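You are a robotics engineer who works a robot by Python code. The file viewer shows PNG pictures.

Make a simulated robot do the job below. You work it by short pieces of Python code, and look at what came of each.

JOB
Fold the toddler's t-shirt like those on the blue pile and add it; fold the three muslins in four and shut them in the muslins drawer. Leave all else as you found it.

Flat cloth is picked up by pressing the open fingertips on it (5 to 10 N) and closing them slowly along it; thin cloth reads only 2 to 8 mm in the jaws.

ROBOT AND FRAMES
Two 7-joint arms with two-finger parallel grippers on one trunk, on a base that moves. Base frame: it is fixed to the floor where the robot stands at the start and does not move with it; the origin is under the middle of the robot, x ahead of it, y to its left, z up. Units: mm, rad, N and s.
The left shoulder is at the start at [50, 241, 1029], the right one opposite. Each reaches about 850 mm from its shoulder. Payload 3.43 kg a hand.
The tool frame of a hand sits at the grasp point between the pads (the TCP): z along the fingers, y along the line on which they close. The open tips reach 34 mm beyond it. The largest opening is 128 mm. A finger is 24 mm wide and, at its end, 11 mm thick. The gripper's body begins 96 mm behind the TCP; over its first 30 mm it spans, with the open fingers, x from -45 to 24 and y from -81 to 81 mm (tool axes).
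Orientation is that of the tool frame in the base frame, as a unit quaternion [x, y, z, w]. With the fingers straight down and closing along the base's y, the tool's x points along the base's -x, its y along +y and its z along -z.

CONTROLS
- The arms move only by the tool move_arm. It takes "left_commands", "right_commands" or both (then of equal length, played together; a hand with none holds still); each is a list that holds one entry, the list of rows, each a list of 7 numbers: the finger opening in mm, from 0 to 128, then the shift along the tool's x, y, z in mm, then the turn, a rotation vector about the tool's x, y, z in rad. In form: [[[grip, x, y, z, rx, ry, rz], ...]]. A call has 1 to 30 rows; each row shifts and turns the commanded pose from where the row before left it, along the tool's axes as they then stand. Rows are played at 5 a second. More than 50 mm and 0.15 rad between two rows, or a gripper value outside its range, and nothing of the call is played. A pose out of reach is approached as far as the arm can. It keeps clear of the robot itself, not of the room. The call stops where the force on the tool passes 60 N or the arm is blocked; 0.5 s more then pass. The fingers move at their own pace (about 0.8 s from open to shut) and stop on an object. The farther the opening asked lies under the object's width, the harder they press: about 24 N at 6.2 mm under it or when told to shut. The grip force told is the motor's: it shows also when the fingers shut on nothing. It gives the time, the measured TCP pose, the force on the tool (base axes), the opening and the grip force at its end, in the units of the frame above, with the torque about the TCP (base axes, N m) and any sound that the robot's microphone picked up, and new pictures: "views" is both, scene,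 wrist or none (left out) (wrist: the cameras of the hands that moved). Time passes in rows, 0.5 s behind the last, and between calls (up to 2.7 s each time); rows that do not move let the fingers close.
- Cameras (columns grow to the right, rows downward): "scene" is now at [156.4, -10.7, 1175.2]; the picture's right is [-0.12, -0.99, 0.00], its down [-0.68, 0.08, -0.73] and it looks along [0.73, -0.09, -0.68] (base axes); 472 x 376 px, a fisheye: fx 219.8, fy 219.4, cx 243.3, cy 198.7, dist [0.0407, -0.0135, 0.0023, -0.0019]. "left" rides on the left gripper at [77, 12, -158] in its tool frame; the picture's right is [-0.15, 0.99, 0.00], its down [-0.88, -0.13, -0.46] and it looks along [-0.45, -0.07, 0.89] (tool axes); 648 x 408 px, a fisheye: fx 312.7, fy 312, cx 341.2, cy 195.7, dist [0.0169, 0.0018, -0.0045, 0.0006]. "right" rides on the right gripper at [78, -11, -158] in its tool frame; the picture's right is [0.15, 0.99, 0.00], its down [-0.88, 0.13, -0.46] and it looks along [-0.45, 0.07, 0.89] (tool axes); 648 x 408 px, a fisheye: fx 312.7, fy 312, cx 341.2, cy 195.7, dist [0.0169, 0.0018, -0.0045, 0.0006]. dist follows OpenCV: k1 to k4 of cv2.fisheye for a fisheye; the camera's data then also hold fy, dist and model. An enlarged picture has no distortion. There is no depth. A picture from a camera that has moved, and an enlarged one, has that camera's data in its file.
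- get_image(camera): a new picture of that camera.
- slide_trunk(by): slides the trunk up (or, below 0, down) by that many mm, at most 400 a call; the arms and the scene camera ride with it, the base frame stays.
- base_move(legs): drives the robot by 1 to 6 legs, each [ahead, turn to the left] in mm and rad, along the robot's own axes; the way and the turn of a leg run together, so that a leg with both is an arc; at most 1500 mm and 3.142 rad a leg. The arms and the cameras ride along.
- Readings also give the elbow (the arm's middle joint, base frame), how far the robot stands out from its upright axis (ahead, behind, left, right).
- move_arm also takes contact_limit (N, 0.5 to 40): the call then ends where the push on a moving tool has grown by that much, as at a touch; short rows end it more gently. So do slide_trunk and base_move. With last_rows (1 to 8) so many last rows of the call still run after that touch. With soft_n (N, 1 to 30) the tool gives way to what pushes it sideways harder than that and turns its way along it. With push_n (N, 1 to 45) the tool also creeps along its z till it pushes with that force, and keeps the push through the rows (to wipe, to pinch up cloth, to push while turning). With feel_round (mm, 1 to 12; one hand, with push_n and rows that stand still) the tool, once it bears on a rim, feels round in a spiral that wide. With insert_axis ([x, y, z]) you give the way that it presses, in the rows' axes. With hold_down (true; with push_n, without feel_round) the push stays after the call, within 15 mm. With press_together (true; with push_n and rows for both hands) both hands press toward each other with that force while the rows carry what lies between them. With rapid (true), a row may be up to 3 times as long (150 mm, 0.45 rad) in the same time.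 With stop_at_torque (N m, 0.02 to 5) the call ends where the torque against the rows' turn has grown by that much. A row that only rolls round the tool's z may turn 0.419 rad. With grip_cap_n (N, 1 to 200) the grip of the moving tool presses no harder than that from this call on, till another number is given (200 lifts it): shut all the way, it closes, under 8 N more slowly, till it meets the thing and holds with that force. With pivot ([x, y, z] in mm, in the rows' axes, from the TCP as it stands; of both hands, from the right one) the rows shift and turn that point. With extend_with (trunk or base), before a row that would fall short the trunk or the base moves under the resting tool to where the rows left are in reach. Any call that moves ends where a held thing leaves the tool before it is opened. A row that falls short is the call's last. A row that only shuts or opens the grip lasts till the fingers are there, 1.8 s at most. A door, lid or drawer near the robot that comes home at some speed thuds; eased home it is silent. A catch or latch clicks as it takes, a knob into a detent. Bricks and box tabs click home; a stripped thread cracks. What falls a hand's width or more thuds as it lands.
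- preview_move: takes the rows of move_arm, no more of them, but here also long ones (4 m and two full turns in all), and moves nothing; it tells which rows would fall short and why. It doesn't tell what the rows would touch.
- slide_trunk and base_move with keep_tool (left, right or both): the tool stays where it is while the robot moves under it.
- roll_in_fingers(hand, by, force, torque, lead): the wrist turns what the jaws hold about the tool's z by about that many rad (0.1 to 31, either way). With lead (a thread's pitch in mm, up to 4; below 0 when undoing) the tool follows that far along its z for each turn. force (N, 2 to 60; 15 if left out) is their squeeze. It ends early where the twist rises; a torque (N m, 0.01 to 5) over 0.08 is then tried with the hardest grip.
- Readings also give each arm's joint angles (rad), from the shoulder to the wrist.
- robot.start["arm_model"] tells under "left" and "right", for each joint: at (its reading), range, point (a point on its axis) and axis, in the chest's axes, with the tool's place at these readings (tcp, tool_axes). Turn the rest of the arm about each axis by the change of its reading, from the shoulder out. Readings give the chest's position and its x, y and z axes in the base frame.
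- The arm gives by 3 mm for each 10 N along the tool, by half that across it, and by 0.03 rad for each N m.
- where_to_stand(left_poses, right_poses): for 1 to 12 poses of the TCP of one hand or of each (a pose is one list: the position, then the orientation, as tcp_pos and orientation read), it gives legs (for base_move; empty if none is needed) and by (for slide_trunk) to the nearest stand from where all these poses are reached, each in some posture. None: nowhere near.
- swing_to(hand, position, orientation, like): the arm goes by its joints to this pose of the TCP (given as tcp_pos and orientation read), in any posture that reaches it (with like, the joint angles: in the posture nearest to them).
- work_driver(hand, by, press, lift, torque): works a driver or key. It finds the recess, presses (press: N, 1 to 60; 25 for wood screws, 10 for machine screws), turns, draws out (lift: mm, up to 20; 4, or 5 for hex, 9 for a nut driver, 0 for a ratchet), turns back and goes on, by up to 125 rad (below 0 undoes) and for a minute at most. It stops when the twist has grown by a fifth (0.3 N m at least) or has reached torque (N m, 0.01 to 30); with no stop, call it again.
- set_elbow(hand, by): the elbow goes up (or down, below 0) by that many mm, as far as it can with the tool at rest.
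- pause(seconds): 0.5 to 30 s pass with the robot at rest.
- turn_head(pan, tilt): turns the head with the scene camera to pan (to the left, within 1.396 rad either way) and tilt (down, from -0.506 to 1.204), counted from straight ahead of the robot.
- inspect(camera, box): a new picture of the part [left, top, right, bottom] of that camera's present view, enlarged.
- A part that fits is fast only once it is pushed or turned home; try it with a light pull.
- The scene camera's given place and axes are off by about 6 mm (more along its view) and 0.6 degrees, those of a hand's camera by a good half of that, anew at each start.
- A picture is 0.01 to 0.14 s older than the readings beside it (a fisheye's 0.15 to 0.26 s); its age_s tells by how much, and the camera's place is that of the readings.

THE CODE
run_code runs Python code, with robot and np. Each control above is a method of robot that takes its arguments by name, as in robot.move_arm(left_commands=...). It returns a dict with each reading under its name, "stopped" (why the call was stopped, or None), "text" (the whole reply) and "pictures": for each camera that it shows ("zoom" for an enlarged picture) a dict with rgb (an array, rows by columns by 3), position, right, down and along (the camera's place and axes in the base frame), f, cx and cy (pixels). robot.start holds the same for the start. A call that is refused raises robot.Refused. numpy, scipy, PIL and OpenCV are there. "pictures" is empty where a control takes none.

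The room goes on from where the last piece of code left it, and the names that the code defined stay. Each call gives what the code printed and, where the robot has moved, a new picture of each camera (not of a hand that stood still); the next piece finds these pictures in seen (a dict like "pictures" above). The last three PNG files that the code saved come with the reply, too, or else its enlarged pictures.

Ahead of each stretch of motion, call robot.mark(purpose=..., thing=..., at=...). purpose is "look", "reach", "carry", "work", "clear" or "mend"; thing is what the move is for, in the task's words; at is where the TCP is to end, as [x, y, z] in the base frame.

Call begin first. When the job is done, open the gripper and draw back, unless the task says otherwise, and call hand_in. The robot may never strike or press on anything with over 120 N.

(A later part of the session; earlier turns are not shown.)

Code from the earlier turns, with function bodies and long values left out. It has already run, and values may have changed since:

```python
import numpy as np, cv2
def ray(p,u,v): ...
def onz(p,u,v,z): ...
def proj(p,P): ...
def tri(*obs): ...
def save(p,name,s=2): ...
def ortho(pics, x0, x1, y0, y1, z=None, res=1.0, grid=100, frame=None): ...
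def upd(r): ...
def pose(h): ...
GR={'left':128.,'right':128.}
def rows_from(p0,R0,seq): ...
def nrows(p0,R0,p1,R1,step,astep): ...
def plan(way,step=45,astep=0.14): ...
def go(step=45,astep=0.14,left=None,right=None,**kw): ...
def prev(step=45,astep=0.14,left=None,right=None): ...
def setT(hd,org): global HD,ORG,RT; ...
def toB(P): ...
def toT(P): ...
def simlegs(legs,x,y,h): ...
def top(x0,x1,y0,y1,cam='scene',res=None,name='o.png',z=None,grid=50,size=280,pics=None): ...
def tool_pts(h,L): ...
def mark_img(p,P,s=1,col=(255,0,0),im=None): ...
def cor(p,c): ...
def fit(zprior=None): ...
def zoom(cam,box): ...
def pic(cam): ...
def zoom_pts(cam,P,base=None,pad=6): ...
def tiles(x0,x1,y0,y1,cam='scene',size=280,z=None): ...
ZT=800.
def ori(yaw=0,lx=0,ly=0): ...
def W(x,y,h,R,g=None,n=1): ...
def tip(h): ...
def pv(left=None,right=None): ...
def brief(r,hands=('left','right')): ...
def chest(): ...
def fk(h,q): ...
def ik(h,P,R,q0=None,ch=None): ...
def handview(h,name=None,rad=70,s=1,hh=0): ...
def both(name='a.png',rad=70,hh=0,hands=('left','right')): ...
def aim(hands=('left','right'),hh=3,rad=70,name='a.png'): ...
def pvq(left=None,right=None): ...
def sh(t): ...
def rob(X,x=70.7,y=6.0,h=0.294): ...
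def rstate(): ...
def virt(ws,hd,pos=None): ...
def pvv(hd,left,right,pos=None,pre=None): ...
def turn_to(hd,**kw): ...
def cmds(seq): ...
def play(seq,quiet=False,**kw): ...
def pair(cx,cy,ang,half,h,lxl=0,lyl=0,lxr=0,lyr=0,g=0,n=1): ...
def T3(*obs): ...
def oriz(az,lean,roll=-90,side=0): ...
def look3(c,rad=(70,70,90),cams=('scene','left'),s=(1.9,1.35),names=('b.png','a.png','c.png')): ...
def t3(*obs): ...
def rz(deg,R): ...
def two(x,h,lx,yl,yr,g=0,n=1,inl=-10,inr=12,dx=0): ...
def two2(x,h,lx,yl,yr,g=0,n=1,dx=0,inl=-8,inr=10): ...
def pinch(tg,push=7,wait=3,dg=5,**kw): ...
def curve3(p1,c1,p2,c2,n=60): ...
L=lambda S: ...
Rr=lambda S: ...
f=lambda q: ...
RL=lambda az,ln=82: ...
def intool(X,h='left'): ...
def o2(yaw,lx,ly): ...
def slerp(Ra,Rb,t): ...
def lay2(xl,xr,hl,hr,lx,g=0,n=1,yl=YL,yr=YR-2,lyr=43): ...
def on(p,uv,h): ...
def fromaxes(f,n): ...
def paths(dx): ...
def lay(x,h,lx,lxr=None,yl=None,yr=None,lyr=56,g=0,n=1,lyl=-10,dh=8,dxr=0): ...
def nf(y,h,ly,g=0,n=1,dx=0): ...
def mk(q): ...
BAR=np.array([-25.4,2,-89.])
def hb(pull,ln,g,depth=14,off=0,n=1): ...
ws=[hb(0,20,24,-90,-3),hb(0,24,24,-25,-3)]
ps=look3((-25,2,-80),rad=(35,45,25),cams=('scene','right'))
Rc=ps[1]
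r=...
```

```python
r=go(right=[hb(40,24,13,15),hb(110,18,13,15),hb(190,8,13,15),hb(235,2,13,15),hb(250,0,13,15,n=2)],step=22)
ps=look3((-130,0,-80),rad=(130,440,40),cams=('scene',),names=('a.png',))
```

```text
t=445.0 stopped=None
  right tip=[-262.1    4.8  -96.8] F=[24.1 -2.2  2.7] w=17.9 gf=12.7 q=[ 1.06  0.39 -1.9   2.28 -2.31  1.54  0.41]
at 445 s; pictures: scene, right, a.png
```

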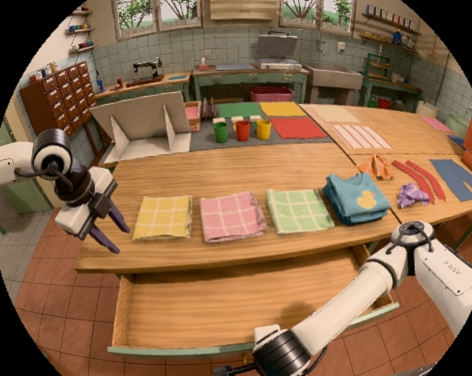

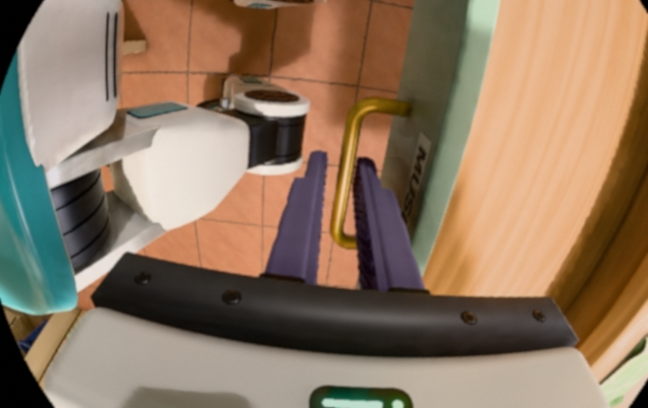

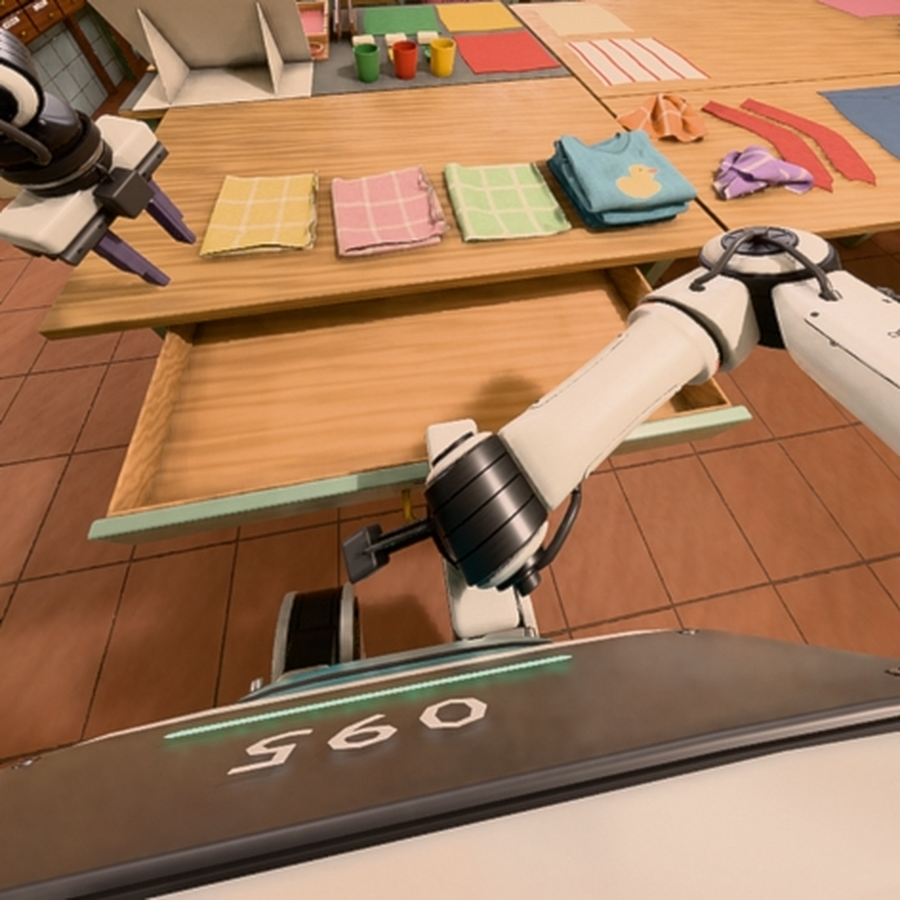

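```python
out=[W(-259,3,-99,ori(-90,0,0),18,2),W(-260,2,-75,ori(-90,-3,0),18),W(-267,-2,-50,ori(-90,-12,0),16),W(-262,-2,-15,ori(-90,-20,0),16),W(-190,10,30,ori(-90,-8,0),30),W(-90,40,70,ori(-90,4,0),44)]
t=sh(pvq(right=out)); print(t)
robot.mark(purpose='clear',thing='muslins drawer',at=list(map(float,out[-1][0])))
if 'every' in t:
    r=go(right=out,step=30)
    ps=look3((-120,380,-80),rad=(130,80,50),cams=('scene','left','right'))
```

```text
every row is in reach
t=448.3 stopped=None
  right tip=[-95.3  39.4  60.2] F=[ 0.3 -0.1  0. ] w=44.3 gf=0.0 q=[ 1.44  0.34 -1.5   1.91 -1.7   1.63 -0.03]
Traceback (most recent call last):
  File "code183", line 6, in <module>
    ps=look3((-120,380,-80),rad=(130,80,50),cams=('scene','left','right'))
  File "code54", line 7, in look3
    z=zoom_pts(cam,P,pad=0); k=900/z['rgb'].shape[0]; z['k']=k; save(z,nm,k); out.append(z)
  File "code14", line 42, in zoom_pts
    return zoom(cam,[max(0,uv[:,0].min()-pad),max(0,uv[:,1].min()-pad),min(w,uv[:,0].max()+pad),min(h,uv[:,1].max()+pad)])
  File "code14", line 37, in zoom
    def zoom(cam,box): return cor(robot.inspect(camera=cam,box=[int(b) for b in box])['pictures']['zoom'],CAL[cam])
                                  ~~~~~~~~~~~~~^^^^^^^^^^^^^^^^^^^^^^^^^^^^^^^^^^^^^^
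Refused: -70 is not a number from 0 to 408
at 448 s; pictures: scene, right, b.png, a.png
```

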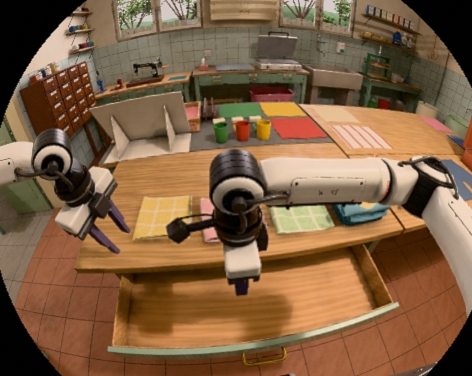

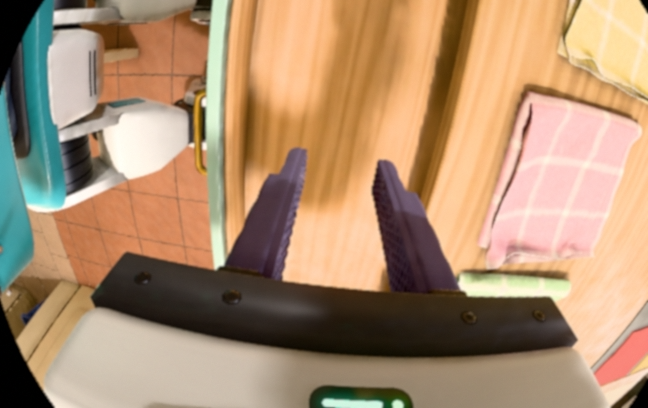

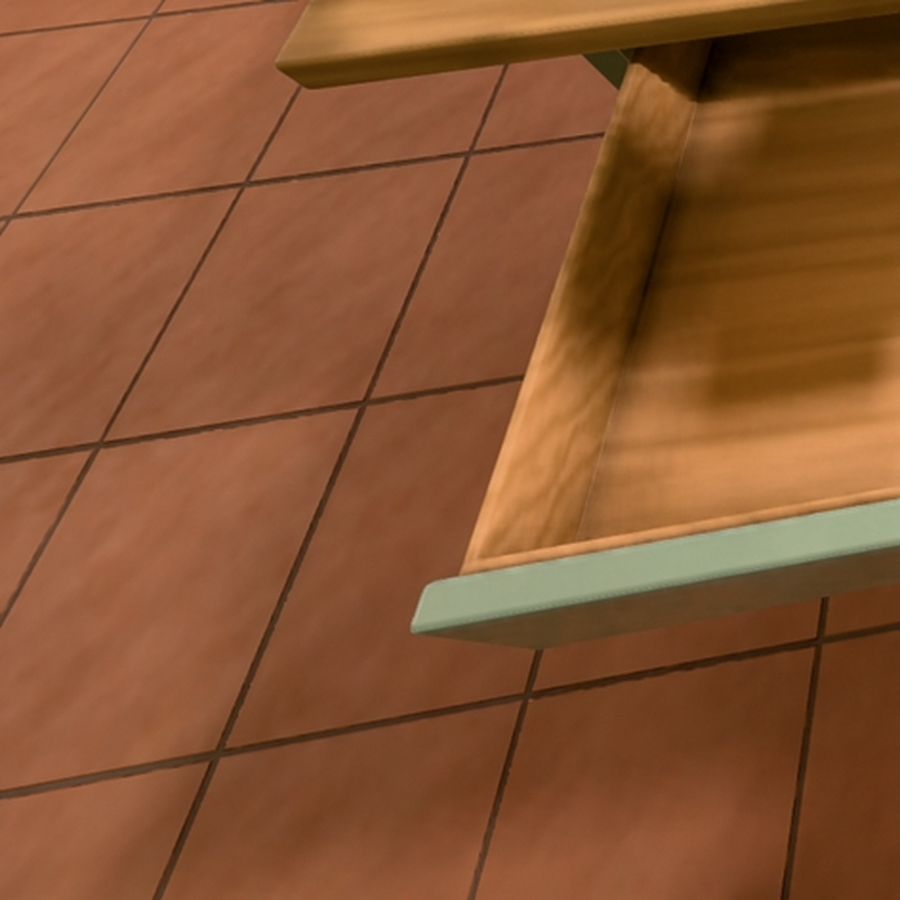

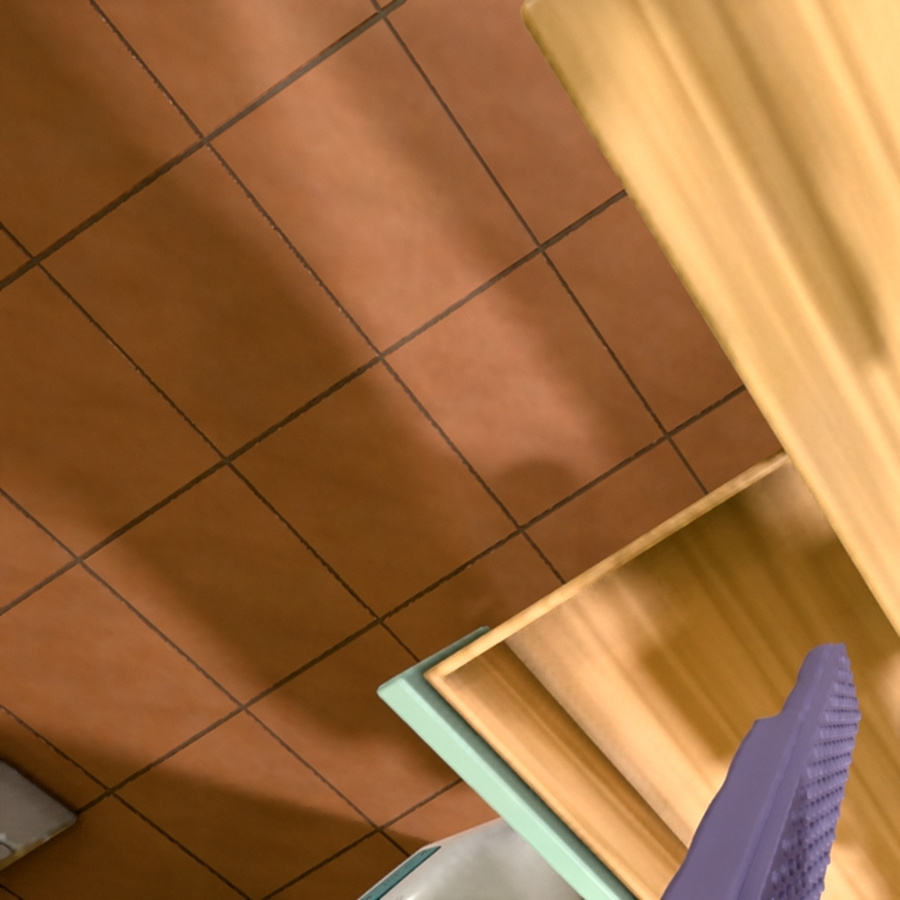

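```python
S,Lc=look3((-120,380,-80),rad=(130,80,50),cams=('scene','left'))
print(t3((S,412,630),(Lc,378,692)),t3((S,428,585),(Lc,408,668)))
Xi=t3((S,476,560),(Lc,442,679)); print('inner corner',Xi)
for h in (-100,-105,-110,-115,-120):
    print(h,on(S,(578,538),h),on(S,(697,100),h),on(Lc,(503,642),h),on(Lc,(690,848),h))
print('side inner top',on(Lc,(790,460),Xi[0][2]),on(Lc,(600,573),Xi[0][2]))
top(-280,330,-470,470,name='c.png',z=ZT+8)
```

```text
(array([-225.4,  379.1,  -35.1]), array([1., 1.])) (array([-211.2,  381.7,  -41.2]), array([2., 2.]))
inner corner (array([-205.5,  369.5,  -45.9]), array([1.6, 1.6]))
-100 [-194.9  360.9 -100. ] [   0.   360.9 -100. ] [-196.7  367.1 -100. ] [-196.5  205.5 -100. ]
-105 [-194.   363.5 -105. ] [   2.6  363.4 -105. ] [-199.2  367.  -105. ] [-199.1  203.5 -105. ]
-110 [-193.  366. -110.] [   5.2  366.  -110. ] [-201.8  367.  -110. ] [-201.6  201.5 -110. ]
-115 [-192.1  368.6 -115. ] [   7.8  368.5 -115. ] [-204.3  367.  -115. ] [-204.2  199.4 -115. ]
-120 [-191.2  371.1 -120. ] [  10.4  371.1 -120. ] [-206.9  366.9 -120. ] [-206.7  197.4 -120. ]
side inner top [ -7.5 366.5 -45.9] [-110.9  369.8  -45.9]
at 448 s; pictures: b.png, a.png, c.png
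```

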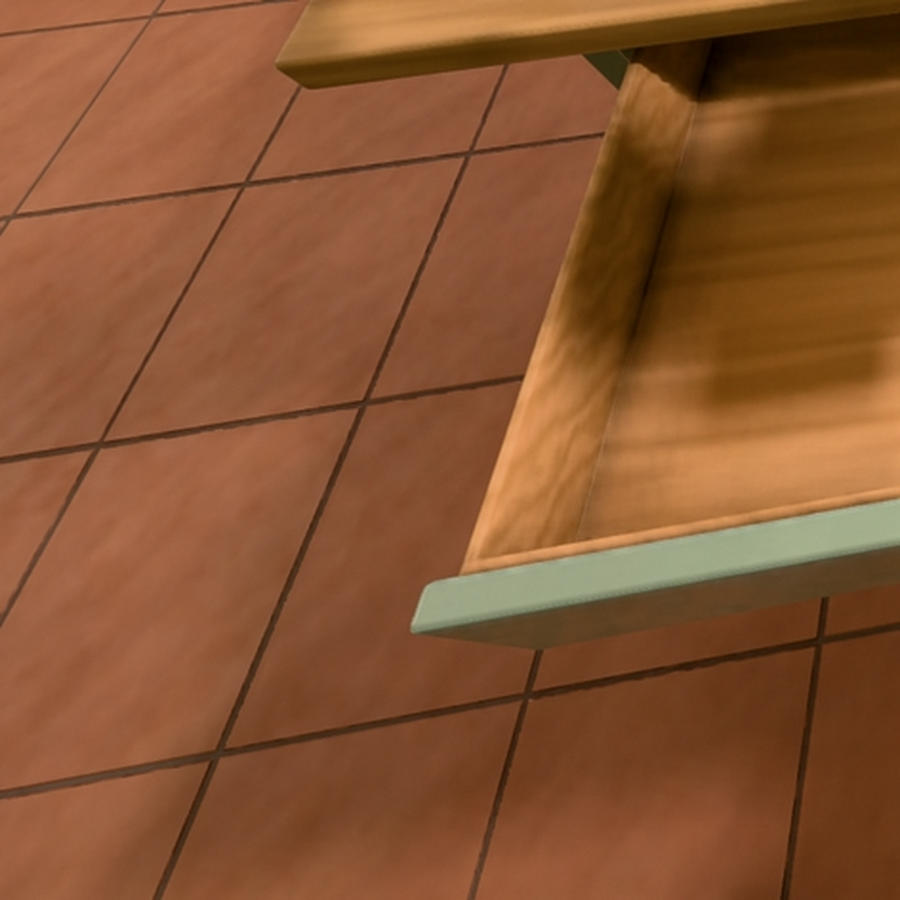

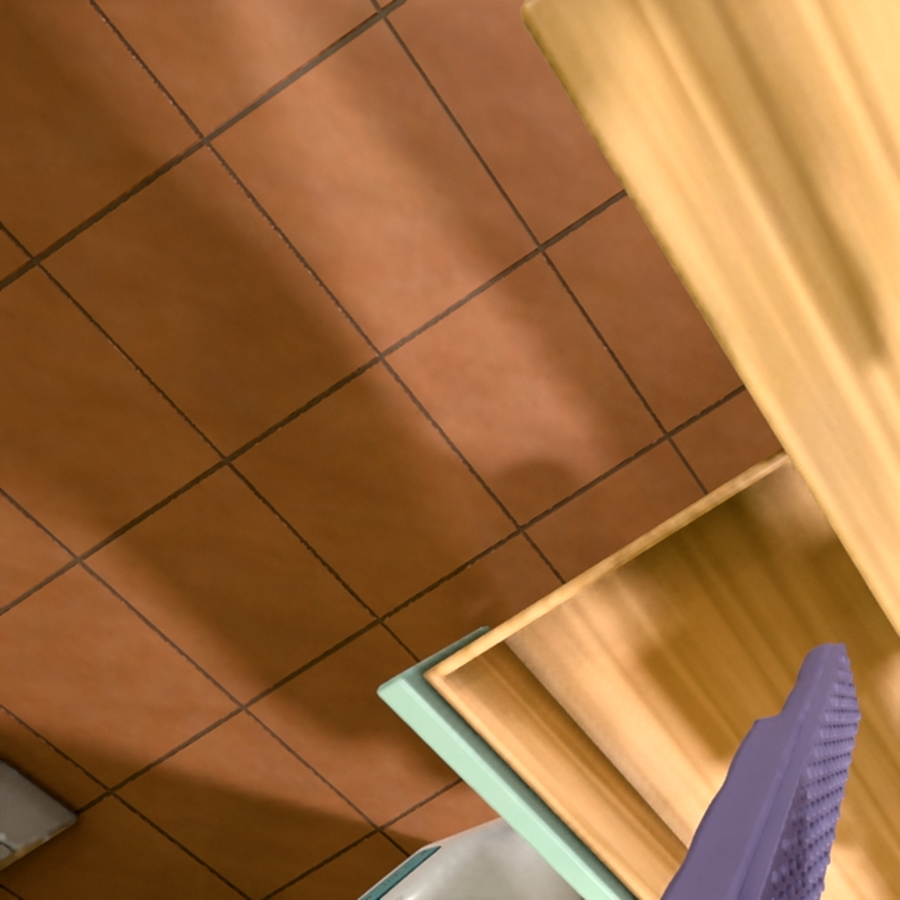

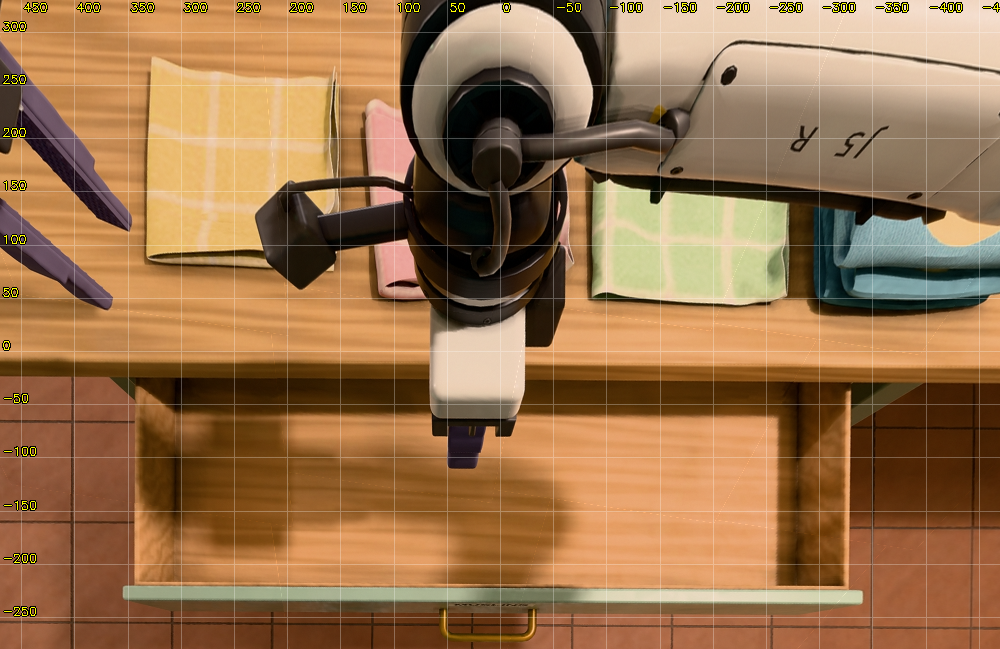

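```python
def lr(x,h,lx,yl,yr,g=0,n=1,dxl=0,yaw=-90,ly=3): return W(x+dxl,yl,h,ori(yaw,lx,-ly),g,n),W(x,yr,h,ori(yaw,lx,ly),g,n)
def carry(xp,yl,yr,dy=0,dxl=0,xe=-171):
    Hh=[lr(xp-5,45,6,yl,yr,42,dxl=dxl),lr(xp,5,6,yl,yr,42,dxl=dxl)]
    Aa=[lr(xp,30,6,yl,yr,dxl=dxl),lr(xp-15,110,8,yl+dy*.3,yr+dy*.3,dxl=dxl/2),lr(35,170,8,yl+dy*.7,yr+dy*.7),lr(-14,150,6,yl+dy,yr+dy),lr(-10,55,6,yl+dy,yr+dy)]
    Bb=[lr(xx,h,lx,yl+dy,yr+dy) for xx,h,lx in ((-50,30,6),(-95,-3,6),(-140,-53,4),(xe+8,-90,1),(xe,-103,0))]
    Cc=[lr(xe,-103,0,yl+dy,yr+dy,20,2),lr(xe-12,-85,-7,yl+dy,yr+dy,18,2),lr(xe-8,-25,-7,yl+dy,yr+dy,24)]
    return Hh,Aa,Bb,Cc
x,y,hh=rstate()
for nm,args,hds in (('yellow',(95,305,178,-10,6),(0,5,9)),('pink',(70,92,-26),(-2,-5,-9)),('green',(68,-110,-238,10),(-12,-16,-20))):
    Hh,Aa,Bb,Cc=carry(*args); al=Hh+Aa+Bb+Cc
    for hd in hds:
        print(nm,end=' '); pvv(hd,L(al),Rr(al))
```

```text
yellow 0 every row is in reach
yellow 5 every row is in reach
yellow 9 every row is in reach
pink -2 every row is in reach
pink -5 left hand would fall short: row 17 (row 17: joint 6, 7 at its end (1 is at the shoulder); short by 11.0 mm and 0.0 rad; the last pose is in reach with the trunk moved by 50.0 mm
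pink -9 left hand would fall short: row 17 (row 17: joint 6, 7 at its end (1 is at the shoulder); short by 22.0 mm and 0.0 rad; another posture of the arm reaches the last pose
green -12 left hand would fall short: row 17 (row 17: joint 6, 7 at its end (1 is at the shoulder); short by 12.0 mm and 0.0 rad; no clear posture reaches the last pose from here; it does with the base 100.0 mm ahead and
green -16 left hand would fall short: row 8, 9, 10, 11, 12, 13, 14, 15, 16, 17 (row 8: the arm would meet the robot's body; short by 6.0 mm and 0.0 rad; no clear posture reaches the last pose from here; it does with the 
green -20 left hand would fall short: row 9, 10, 11, 12, 13, 14, 15, 16, 17 (row 9: the arm would meet the robot's body; short by 56.0 mm and 0.0 rad; no clear posture reaches the last pose from here; it does with the ba
at 448 s; pictures: scene
```

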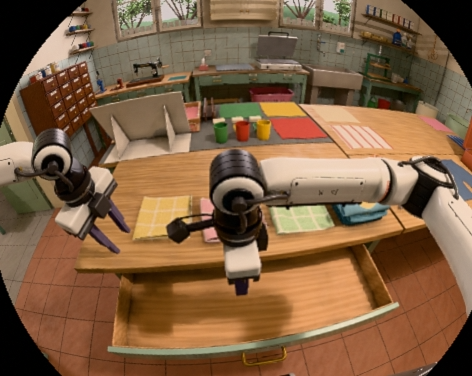

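```python
for nm,args,hds in (('yellow',(95,305,178,-10,6),(hh,)),('pink',(70,92,-26),(hh,)),('green',(68,-110,-238,10),(hh,-5,-8))):
    Hh,Aa,Bb,Cc=carry(*args); al=Hh+Aa+Bb+Cc
    for hd in hds:
        print(nm,end=' '); pvv(hd,L(al),Rr(al))
top(20,300,120,370,name='a.png',z=ZT+6,res=0.33)
top(20,300,120,370,cam='left',name='b.png',z=ZT+6,res=0.33)
```

```text
yellow -1.3178029288008946 right hand would fall short: row 2, 3 (row 2: the arm would meet the robot's body; short by 15.0 mm and 0.0 rad; another posture of the arm reaches the last pose
pink -1.3178029288008946 every row is in reach
green -1.3178029288008946 left hand would fall short: row 1, 2, 3, 4, 5, 6, 9, 10, 11, 12, 13, 14, 15, 16, 17 (row 1: the arm would meet the robot's body; short by 40.0 mm and 0.035 rad; no clear posture reaches the last pose from here;
green -5 left hand would fall short: row 1, 2, 3, 4, 10, 17 (row 1: the arm would meet the robot's body; short by 15.0 mm and 0.017 rad; no clear posture reaches the last pose from here; it does with the base 100.0 mm a
green -8 every row is in reach
at 448 s; pictures: scene, a.png, b.png
```

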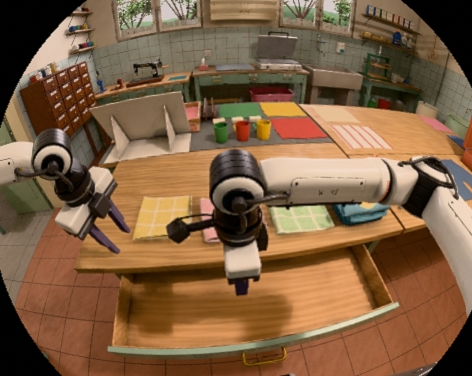

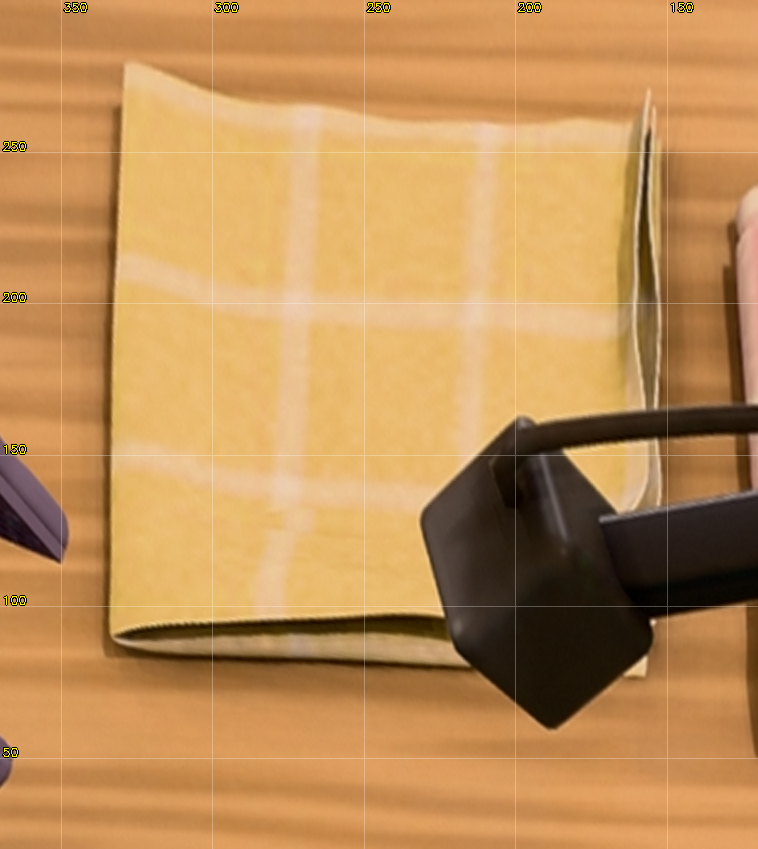

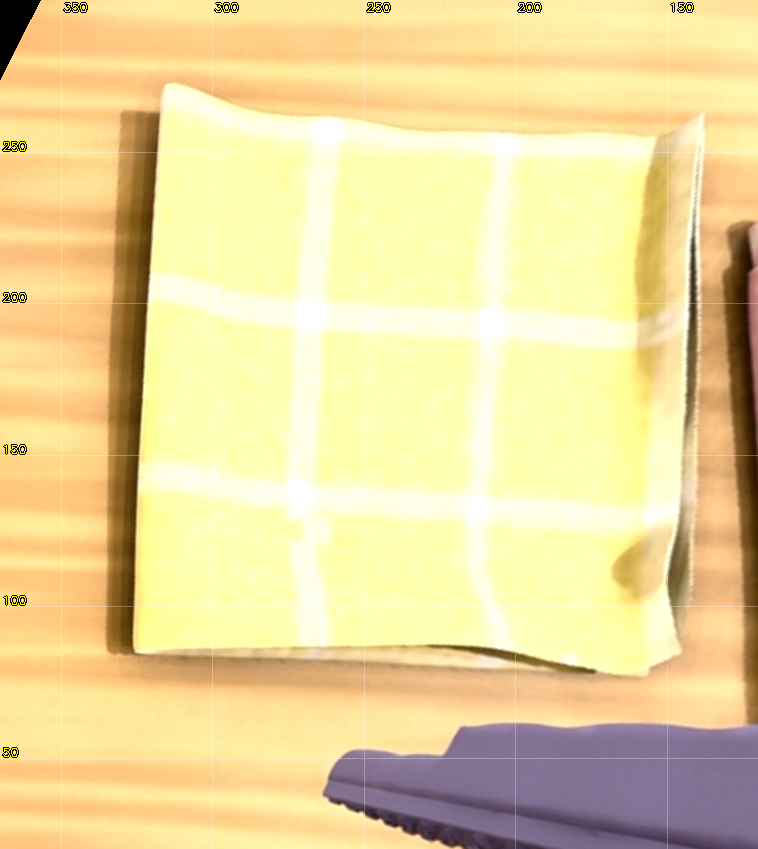

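```python
print(np.round(rstate(),1),np.round(tip('left'),1),np.round(tip('right'),1),GR)
def lr(x,h,lx,yl,yr,g=0,n=1,dxl=0,yaw=-92,lyl=None,lyr=None):
    return W(x+dxl,yl,h,ori(yaw,lx,LYL if lyl is None else lyl),g,n),W(x,yr,h,ori(yaw,lx,LYR if lyr is None else lyr),g,n)
LYL,LYR=-1,8
Hh,Aa,Bb,Cc=carry(94.5,303,180,-10,5.5); al=Hh+Aa+Bb+Cc
print(sh(pvq(left=L(al),right=Rr(al))))
```

```text
[-465.7   72.4   -1.3] [  2.3 301.1 108.8] [-95.3  39.4  60.2] {'left': 44.0, 'right': 44.0}
every row is in reach
at 448 s; pictures: scene
```

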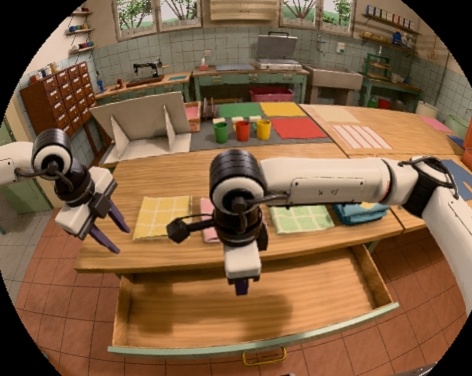

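```python
hv=[lr(85,55,6,303,178,42,dxl=5.5),lr(94.5,30,6,303,180,42,dxl=5.5)]
robot.mark(purpose='reach',thing='yellow muslin',at=list(map(float,Hh[-1][0][0])))
r=go(left=L(hv),right=Rr(hv),step=40)
aim(hh=3,rad=70)
```

```text
t=450.1 stopped=None
  left tip=[ 98.1 300.9  30.1] F=[0.4 0.5 0. ] w=42.1 gf=0.1 q=[ 1.83  0.62 -2.16  1.43 -1.34  1.09  2.27]
  right tip=[ 90.7 180.4  28.5] F=[-0.1  0.1  0.5] w=42.1 gf=0.0 q=[ 1.42 -0.23 -1.48  0.74 -1.76  1.37 -0.6 ]
at 450 s; pictures: scene, right, left, a.png
```

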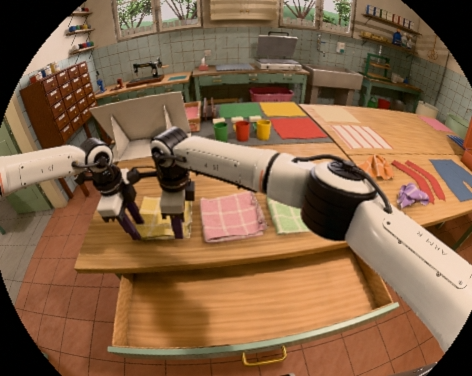

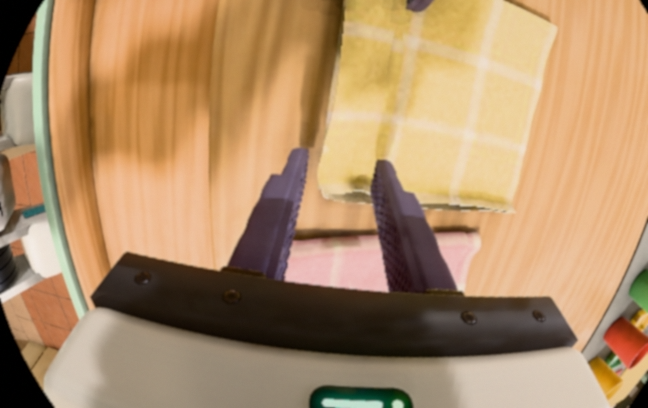

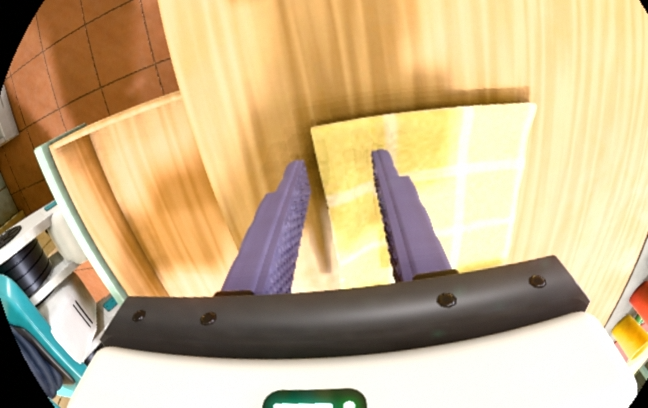

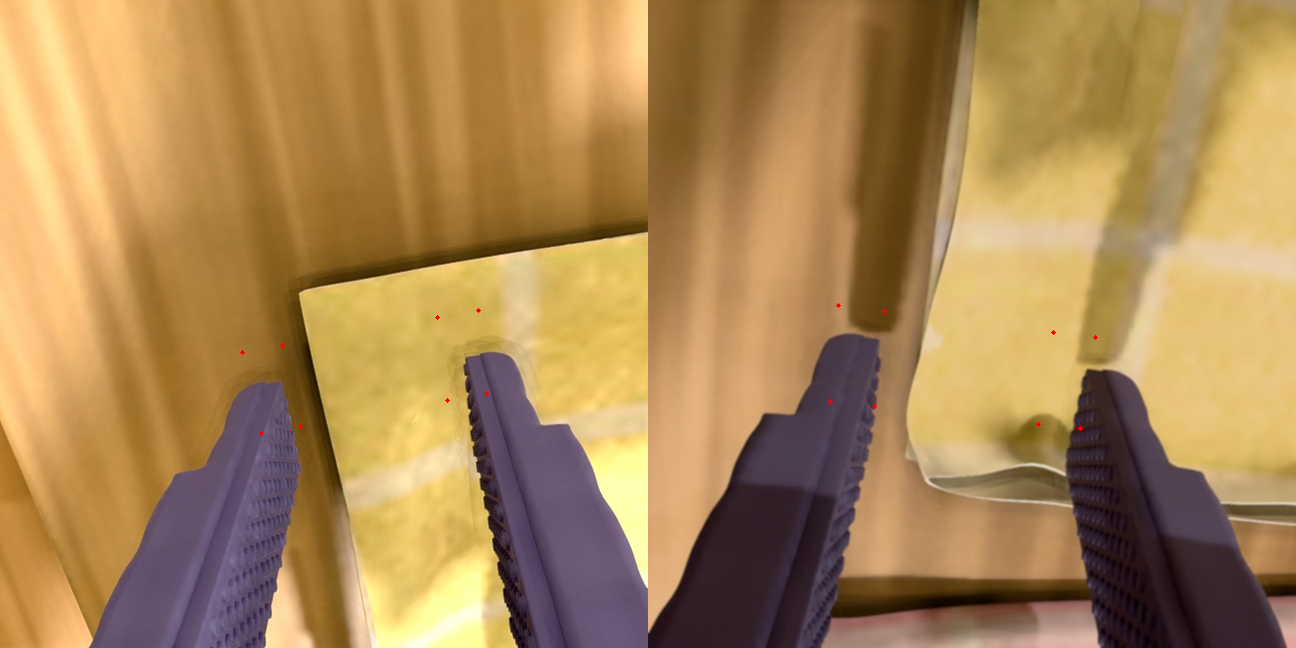

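```python
r=pinch({'left':(101,302,9,ori(-92,6,-1)),'right':(95,183,10,ori(-92,6,8))},push=8)
both(rad=70)
```

```text
t=452.8 stopped=stopped in row 8 (left hand): the held thing left the tool; the commanded pose is now the measured one
  left tip=[101.6 302.2   2. ] F=[-1.3  0.9  1.7] w=25.2 gf=0.6 q=[ 1.77  0.6  -2.17  1.39 -1.36  1.06  2.27]
  right tip=[ 95.6 184.4   3.5] F=[-0.3 -0.6  3.4] w=27.7 gf=0.0 q=[ 1.38 -0.29 -1.5   0.62 -1.76  1.33 -0.65]
t=460.6 stopped=None
  left tip=[101.7 299.5   1. ] F=[ 0.1 -2.5  6.7] w=5.9 gf=4.4 q=[ 1.77  0.6  -2.16  1.39 -1.36  1.05  2.27]
  right tip=[ 96.  184.7   3.8] F=[-0.3 -1.3  9.1] w=11.6 gf=22.9 q=[ 1.38 -0.3  -1.5   0.59 -1.76  1.33 -0.67]
at 461 s; pictures: scene, right, left, a.png
```

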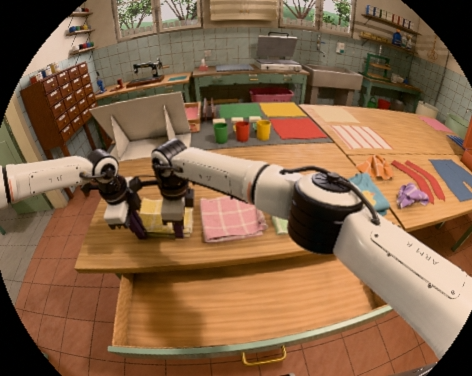

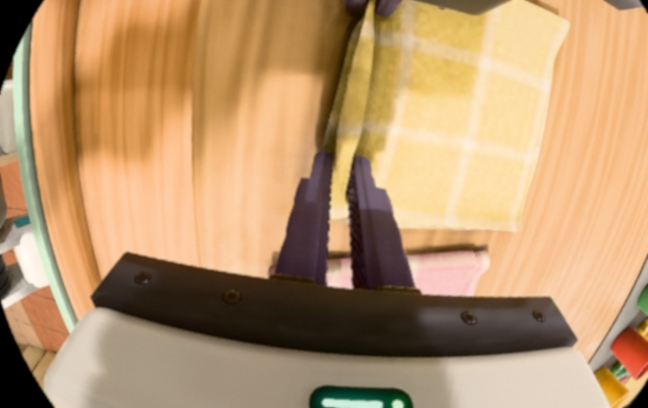

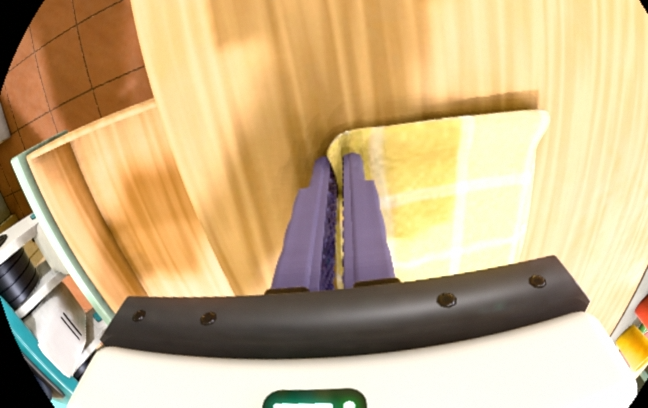

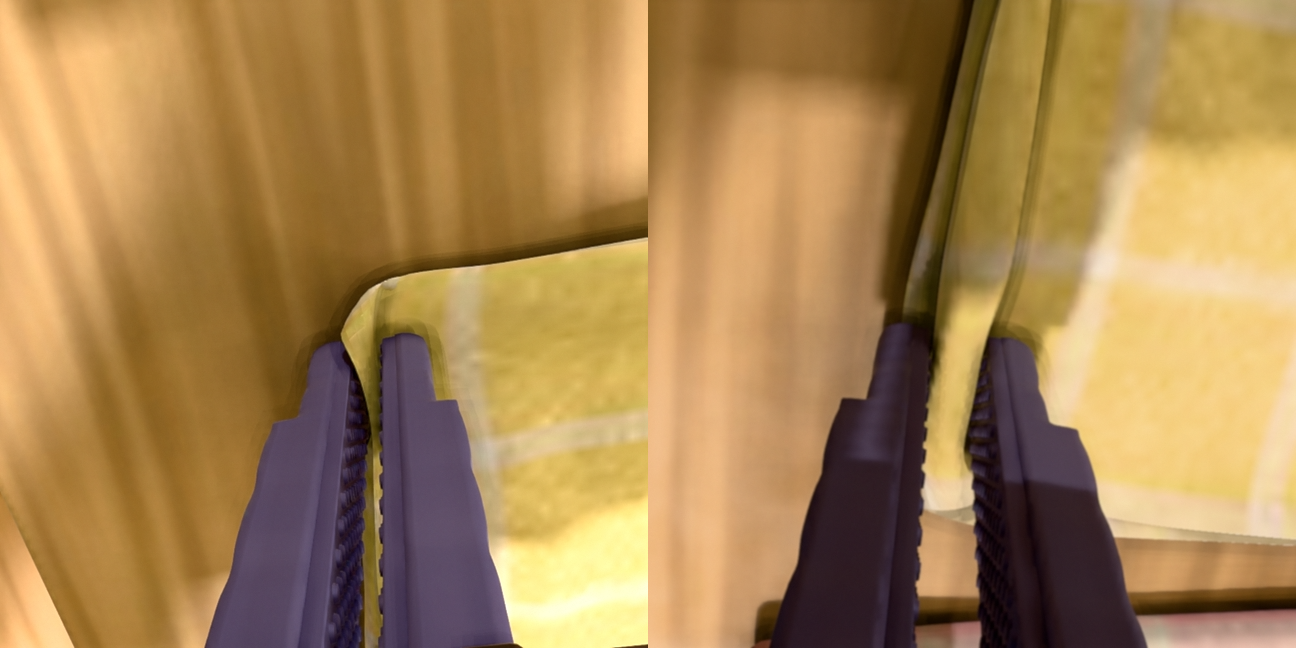

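```python
robot.mark(purpose='carry',thing='yellow muslin',at=list(map(float,Bb[-1][0][0])))
up=[lr(96,22,6,301,184,dxl=5.5),lr(96,55,6,301,184,dxl=5.5)]
r=go(left=L(up),right=Rr(up),step=30)
ps=look3((110,240,30),rad=(40,100,35),cams=('scene','right','left'))
```

```text
t=461.9 stopped=None
  left tip=[102.3 302.4  55.3] F=[-0.1 -0.3  0.9] w=2.5 gf=23.3 q=[ 1.86  0.63 -2.13  1.42 -1.32  1.16  2.25]
  right tip=[ 96.5 184.2  54.5] F=[-0.   0.4 -0.7] w=11.6 gf=22.7 q=[ 1.47 -0.26 -1.46  0.69 -1.73  1.4  -0.62]
at 462 s; pictures: scene, right, left, b.png, a.png, c.png
```

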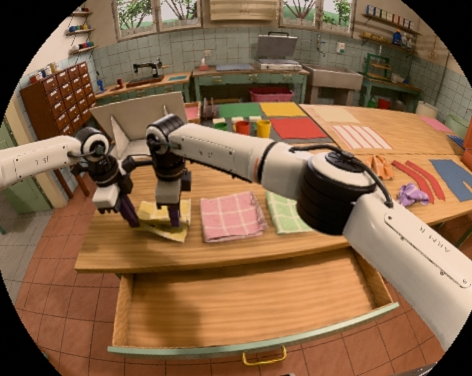

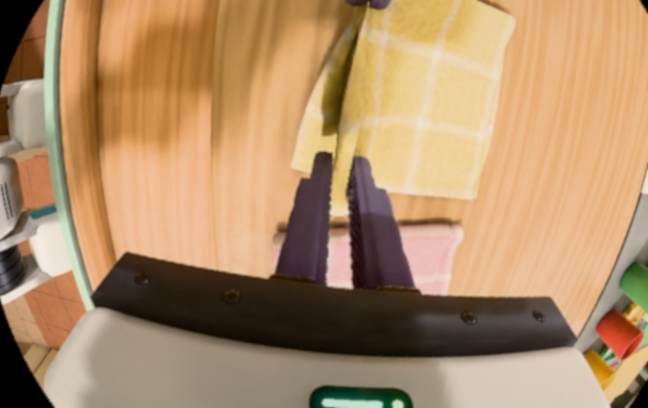

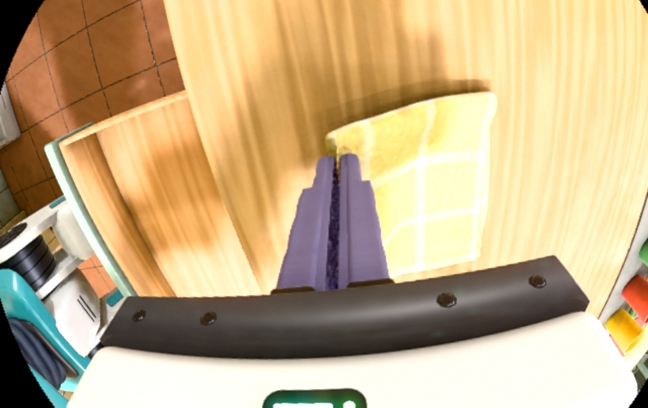

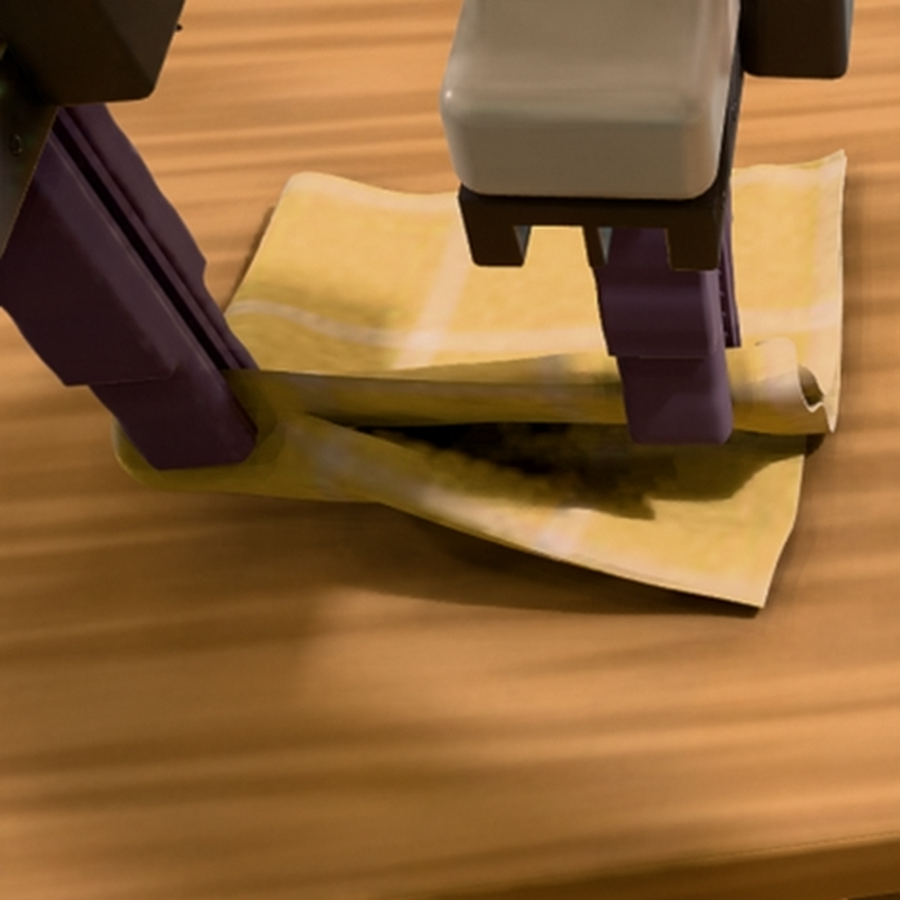

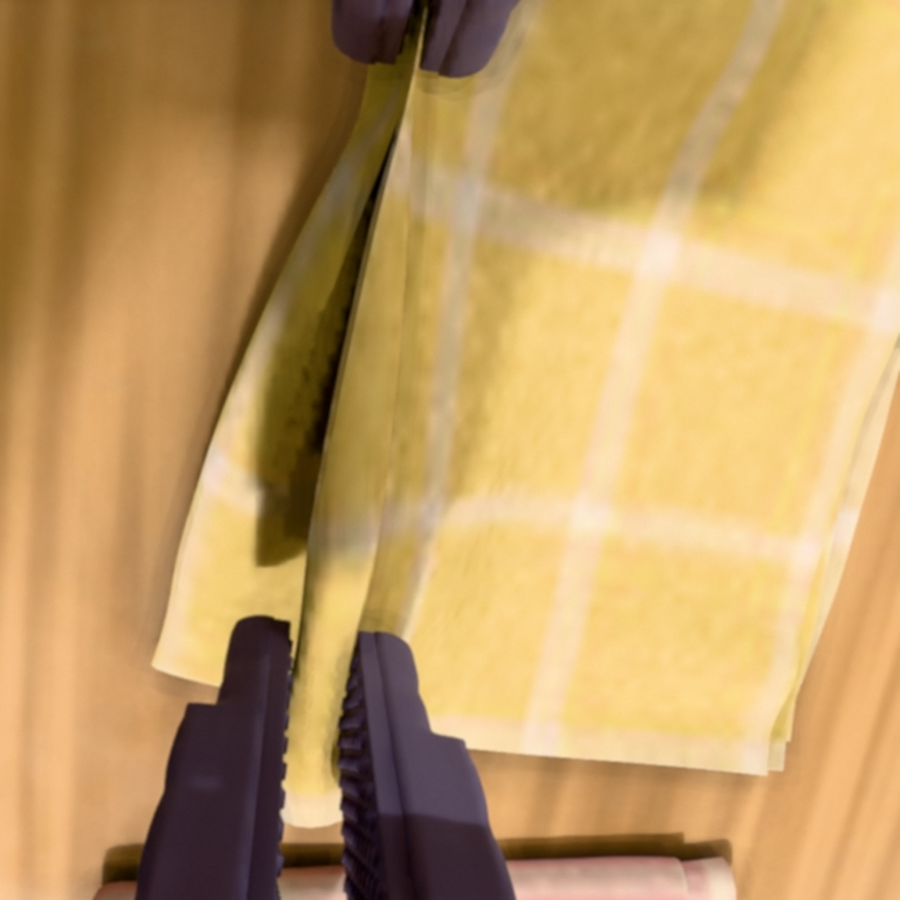

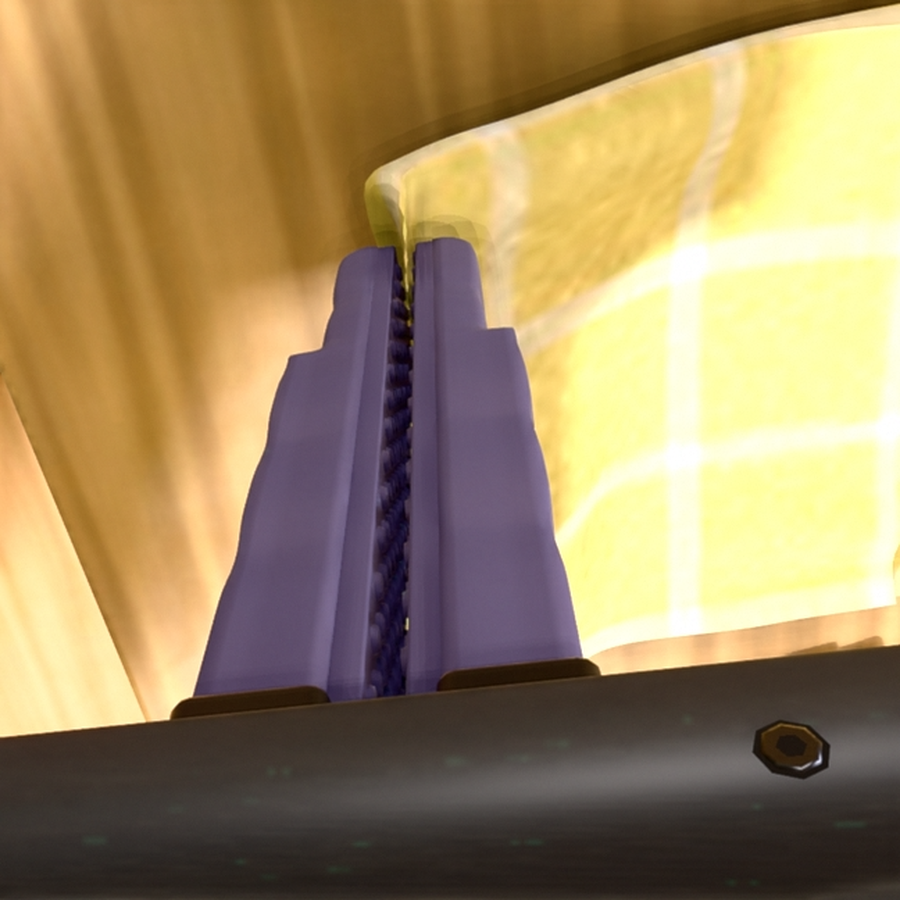

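```python
S,Rc,Lc=ps
print('lower near right',t3((S,763,607),(Rc,153,665)))
print('far right upper',t3((S,843,152),(Rc,768,775)),'lower',on(Rc,(790,740),2))
print('lower edge mid',t3((S,560,553),(Rc,205,470)))
top(20,300,120,370,cam='right',name='a.png',z=ZT+3,res=0.33)
def sc(px,ph,w,Ln,yl,yr,n=1,dxl=0,yaw=-90,g=None,lyl=None,lyr=None):
    a=np.radians(Ln); cx,ch=px+np.cos(a)*w/2,ph+np.sin(a)*w/2; g=w if g is None else g
    return (W(cx+dxl,yl,ch,o2(yaw,Ln,LYL if lyl is None else lyl),g,n),W(cx,yr,ch,o2(yaw,Ln,LYR if lyr is None else lyr),g,n))
def scoop(Ln,yl,yr,**k):
    return [sc(-62,10,46,Ln*.75,yl,yr,**k),sc(-56,-26,58,Ln,yl,yr,**k),sc(-14,-35,62,Ln,yl,yr,**k),sc(-12,-4,24,Ln,yl,yr,**k),sc(-12,0,6,Ln,yl,yr,g=0,**k)]
for Ln in (50,56,62):
    for nm,yl,yr,hd in (('yellow',301,184,hh),('pink',90,-28,hh),('green',-110,-232,-8)):
        al=[lr(0,15,6,yl,yr,lyl=-4,lyr=4)]+scoop(Ln,yl,yr,lyl=-4,lyr=4)+[lr(-15,80,25,yl,yr,lyl=-4,lyr=4),lr(-12,165,8,yl,yr,lyl=-4,lyr=4)]
        print(Ln,nm,end=' '); pvv(round(hd,1),L(al),Rr(al))
```

```text
lower near right (array([ 60.1, 172.9,  10.9]), array([0.1, 0.1]))
far right upper (array([222.3, 155.7,  21.6]), array([1., 1.])) lower [238.4 160.6   2. ]
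lower edge mid (array([ 69.8, 221. ,  31. ]), array([0.3, 0.3]))
50 yellow -1.3 left hand would fall short: row 3, 4, 5, 6 (row 3: joint 4, 5, 7 at its end (1 is at the shoulder); short by 23.0 mm and 0.157 rad; another posture of the arm reaches the last pose
50 pink -1.3 left hand would fall short: row 3, 4, 5, 6, 7 (row 3: joint 5, 7 at its end (1 is at the shoulder); short by 34.0 mm and 0.227 rad; the last pose is in reach with the trunk moved by -200.0 mm
50 green -8 left hand would fall short: row 2, 3, 4, 5, 6, 7 (row 2: joint 5, 7 at its end (1 is at the shoulder); short by 14.0 mm and 0.122 rad; the last pose is in reach with the trunk moved by -100.0 mm
56 yellow -1.3 left hand would fall short: row 3, 4, 5, 6, 7 (row 3: joint 4, 5, 7 at its end (1 is at the shoulder); short by 32.0 mm and 0.244 rad; another posture of the arm reaches the last pose
56 pink -1.3 left hand would fall short: row 2, 3, 4, 5, 6, 7 (row 2: joint 5, 7 at its end (1 is at the shoulder); short by 9.0 mm and 0.087 rad; the last pose is in reach with the trunk moved by -200.0 mm | right hand would fall short: row 3, 4, 5, 6 (row 3: joint 3, 5 at its end (1 is at the shoulder); short by 8.0 mm and 0.052 rad; another posture of the arm reaches the last pose
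56 green -8 left hand would fall short: row 2, 3, 4, 5, 6, 7 (row 2: joint 5, 7 at its end (1 is at the shoulder); short by 20.0 mm and 0.192 rad; the last pose is in reach with the trunk moved by -100.0 mm
62 yellow -1.3 left hand would fall short: row 2, 3, 4, 5, 6, 7 (row 2: joint 4, 5, 7 at its end (1 is at the shoulder); short by 7.0 mm and 0.07 rad; another posture of the arm reaches the last pose
62 pink -1.3 left hand would fall short: row 2, 3, 4, 5, 6, 7 (row 2: joint 5, 7 at its end (1 is at the shoulder); short by 16.0 mm and 0.157 rad; the last pose is in reach with the trunk moved by -200.0 mm | right hand would fall short: row 3, 4, 5, 6 (row 3: joint 3, 5 at its end (1 is at the shoulder); short by 17.0 mm and 0.14 rad; another posture of the arm reaches the last pose
62 green -8 left hand would fall short: row 2, 3, 4, 5, 6, 7 (row 2: joint 5, 7 at its end (1 is at the shoulder); short by 26.0 mm and 0.262 rad; the last pose is in reach with the trunk moved by -100.0 mm
at 462 s; pictures: scene, a.png
```

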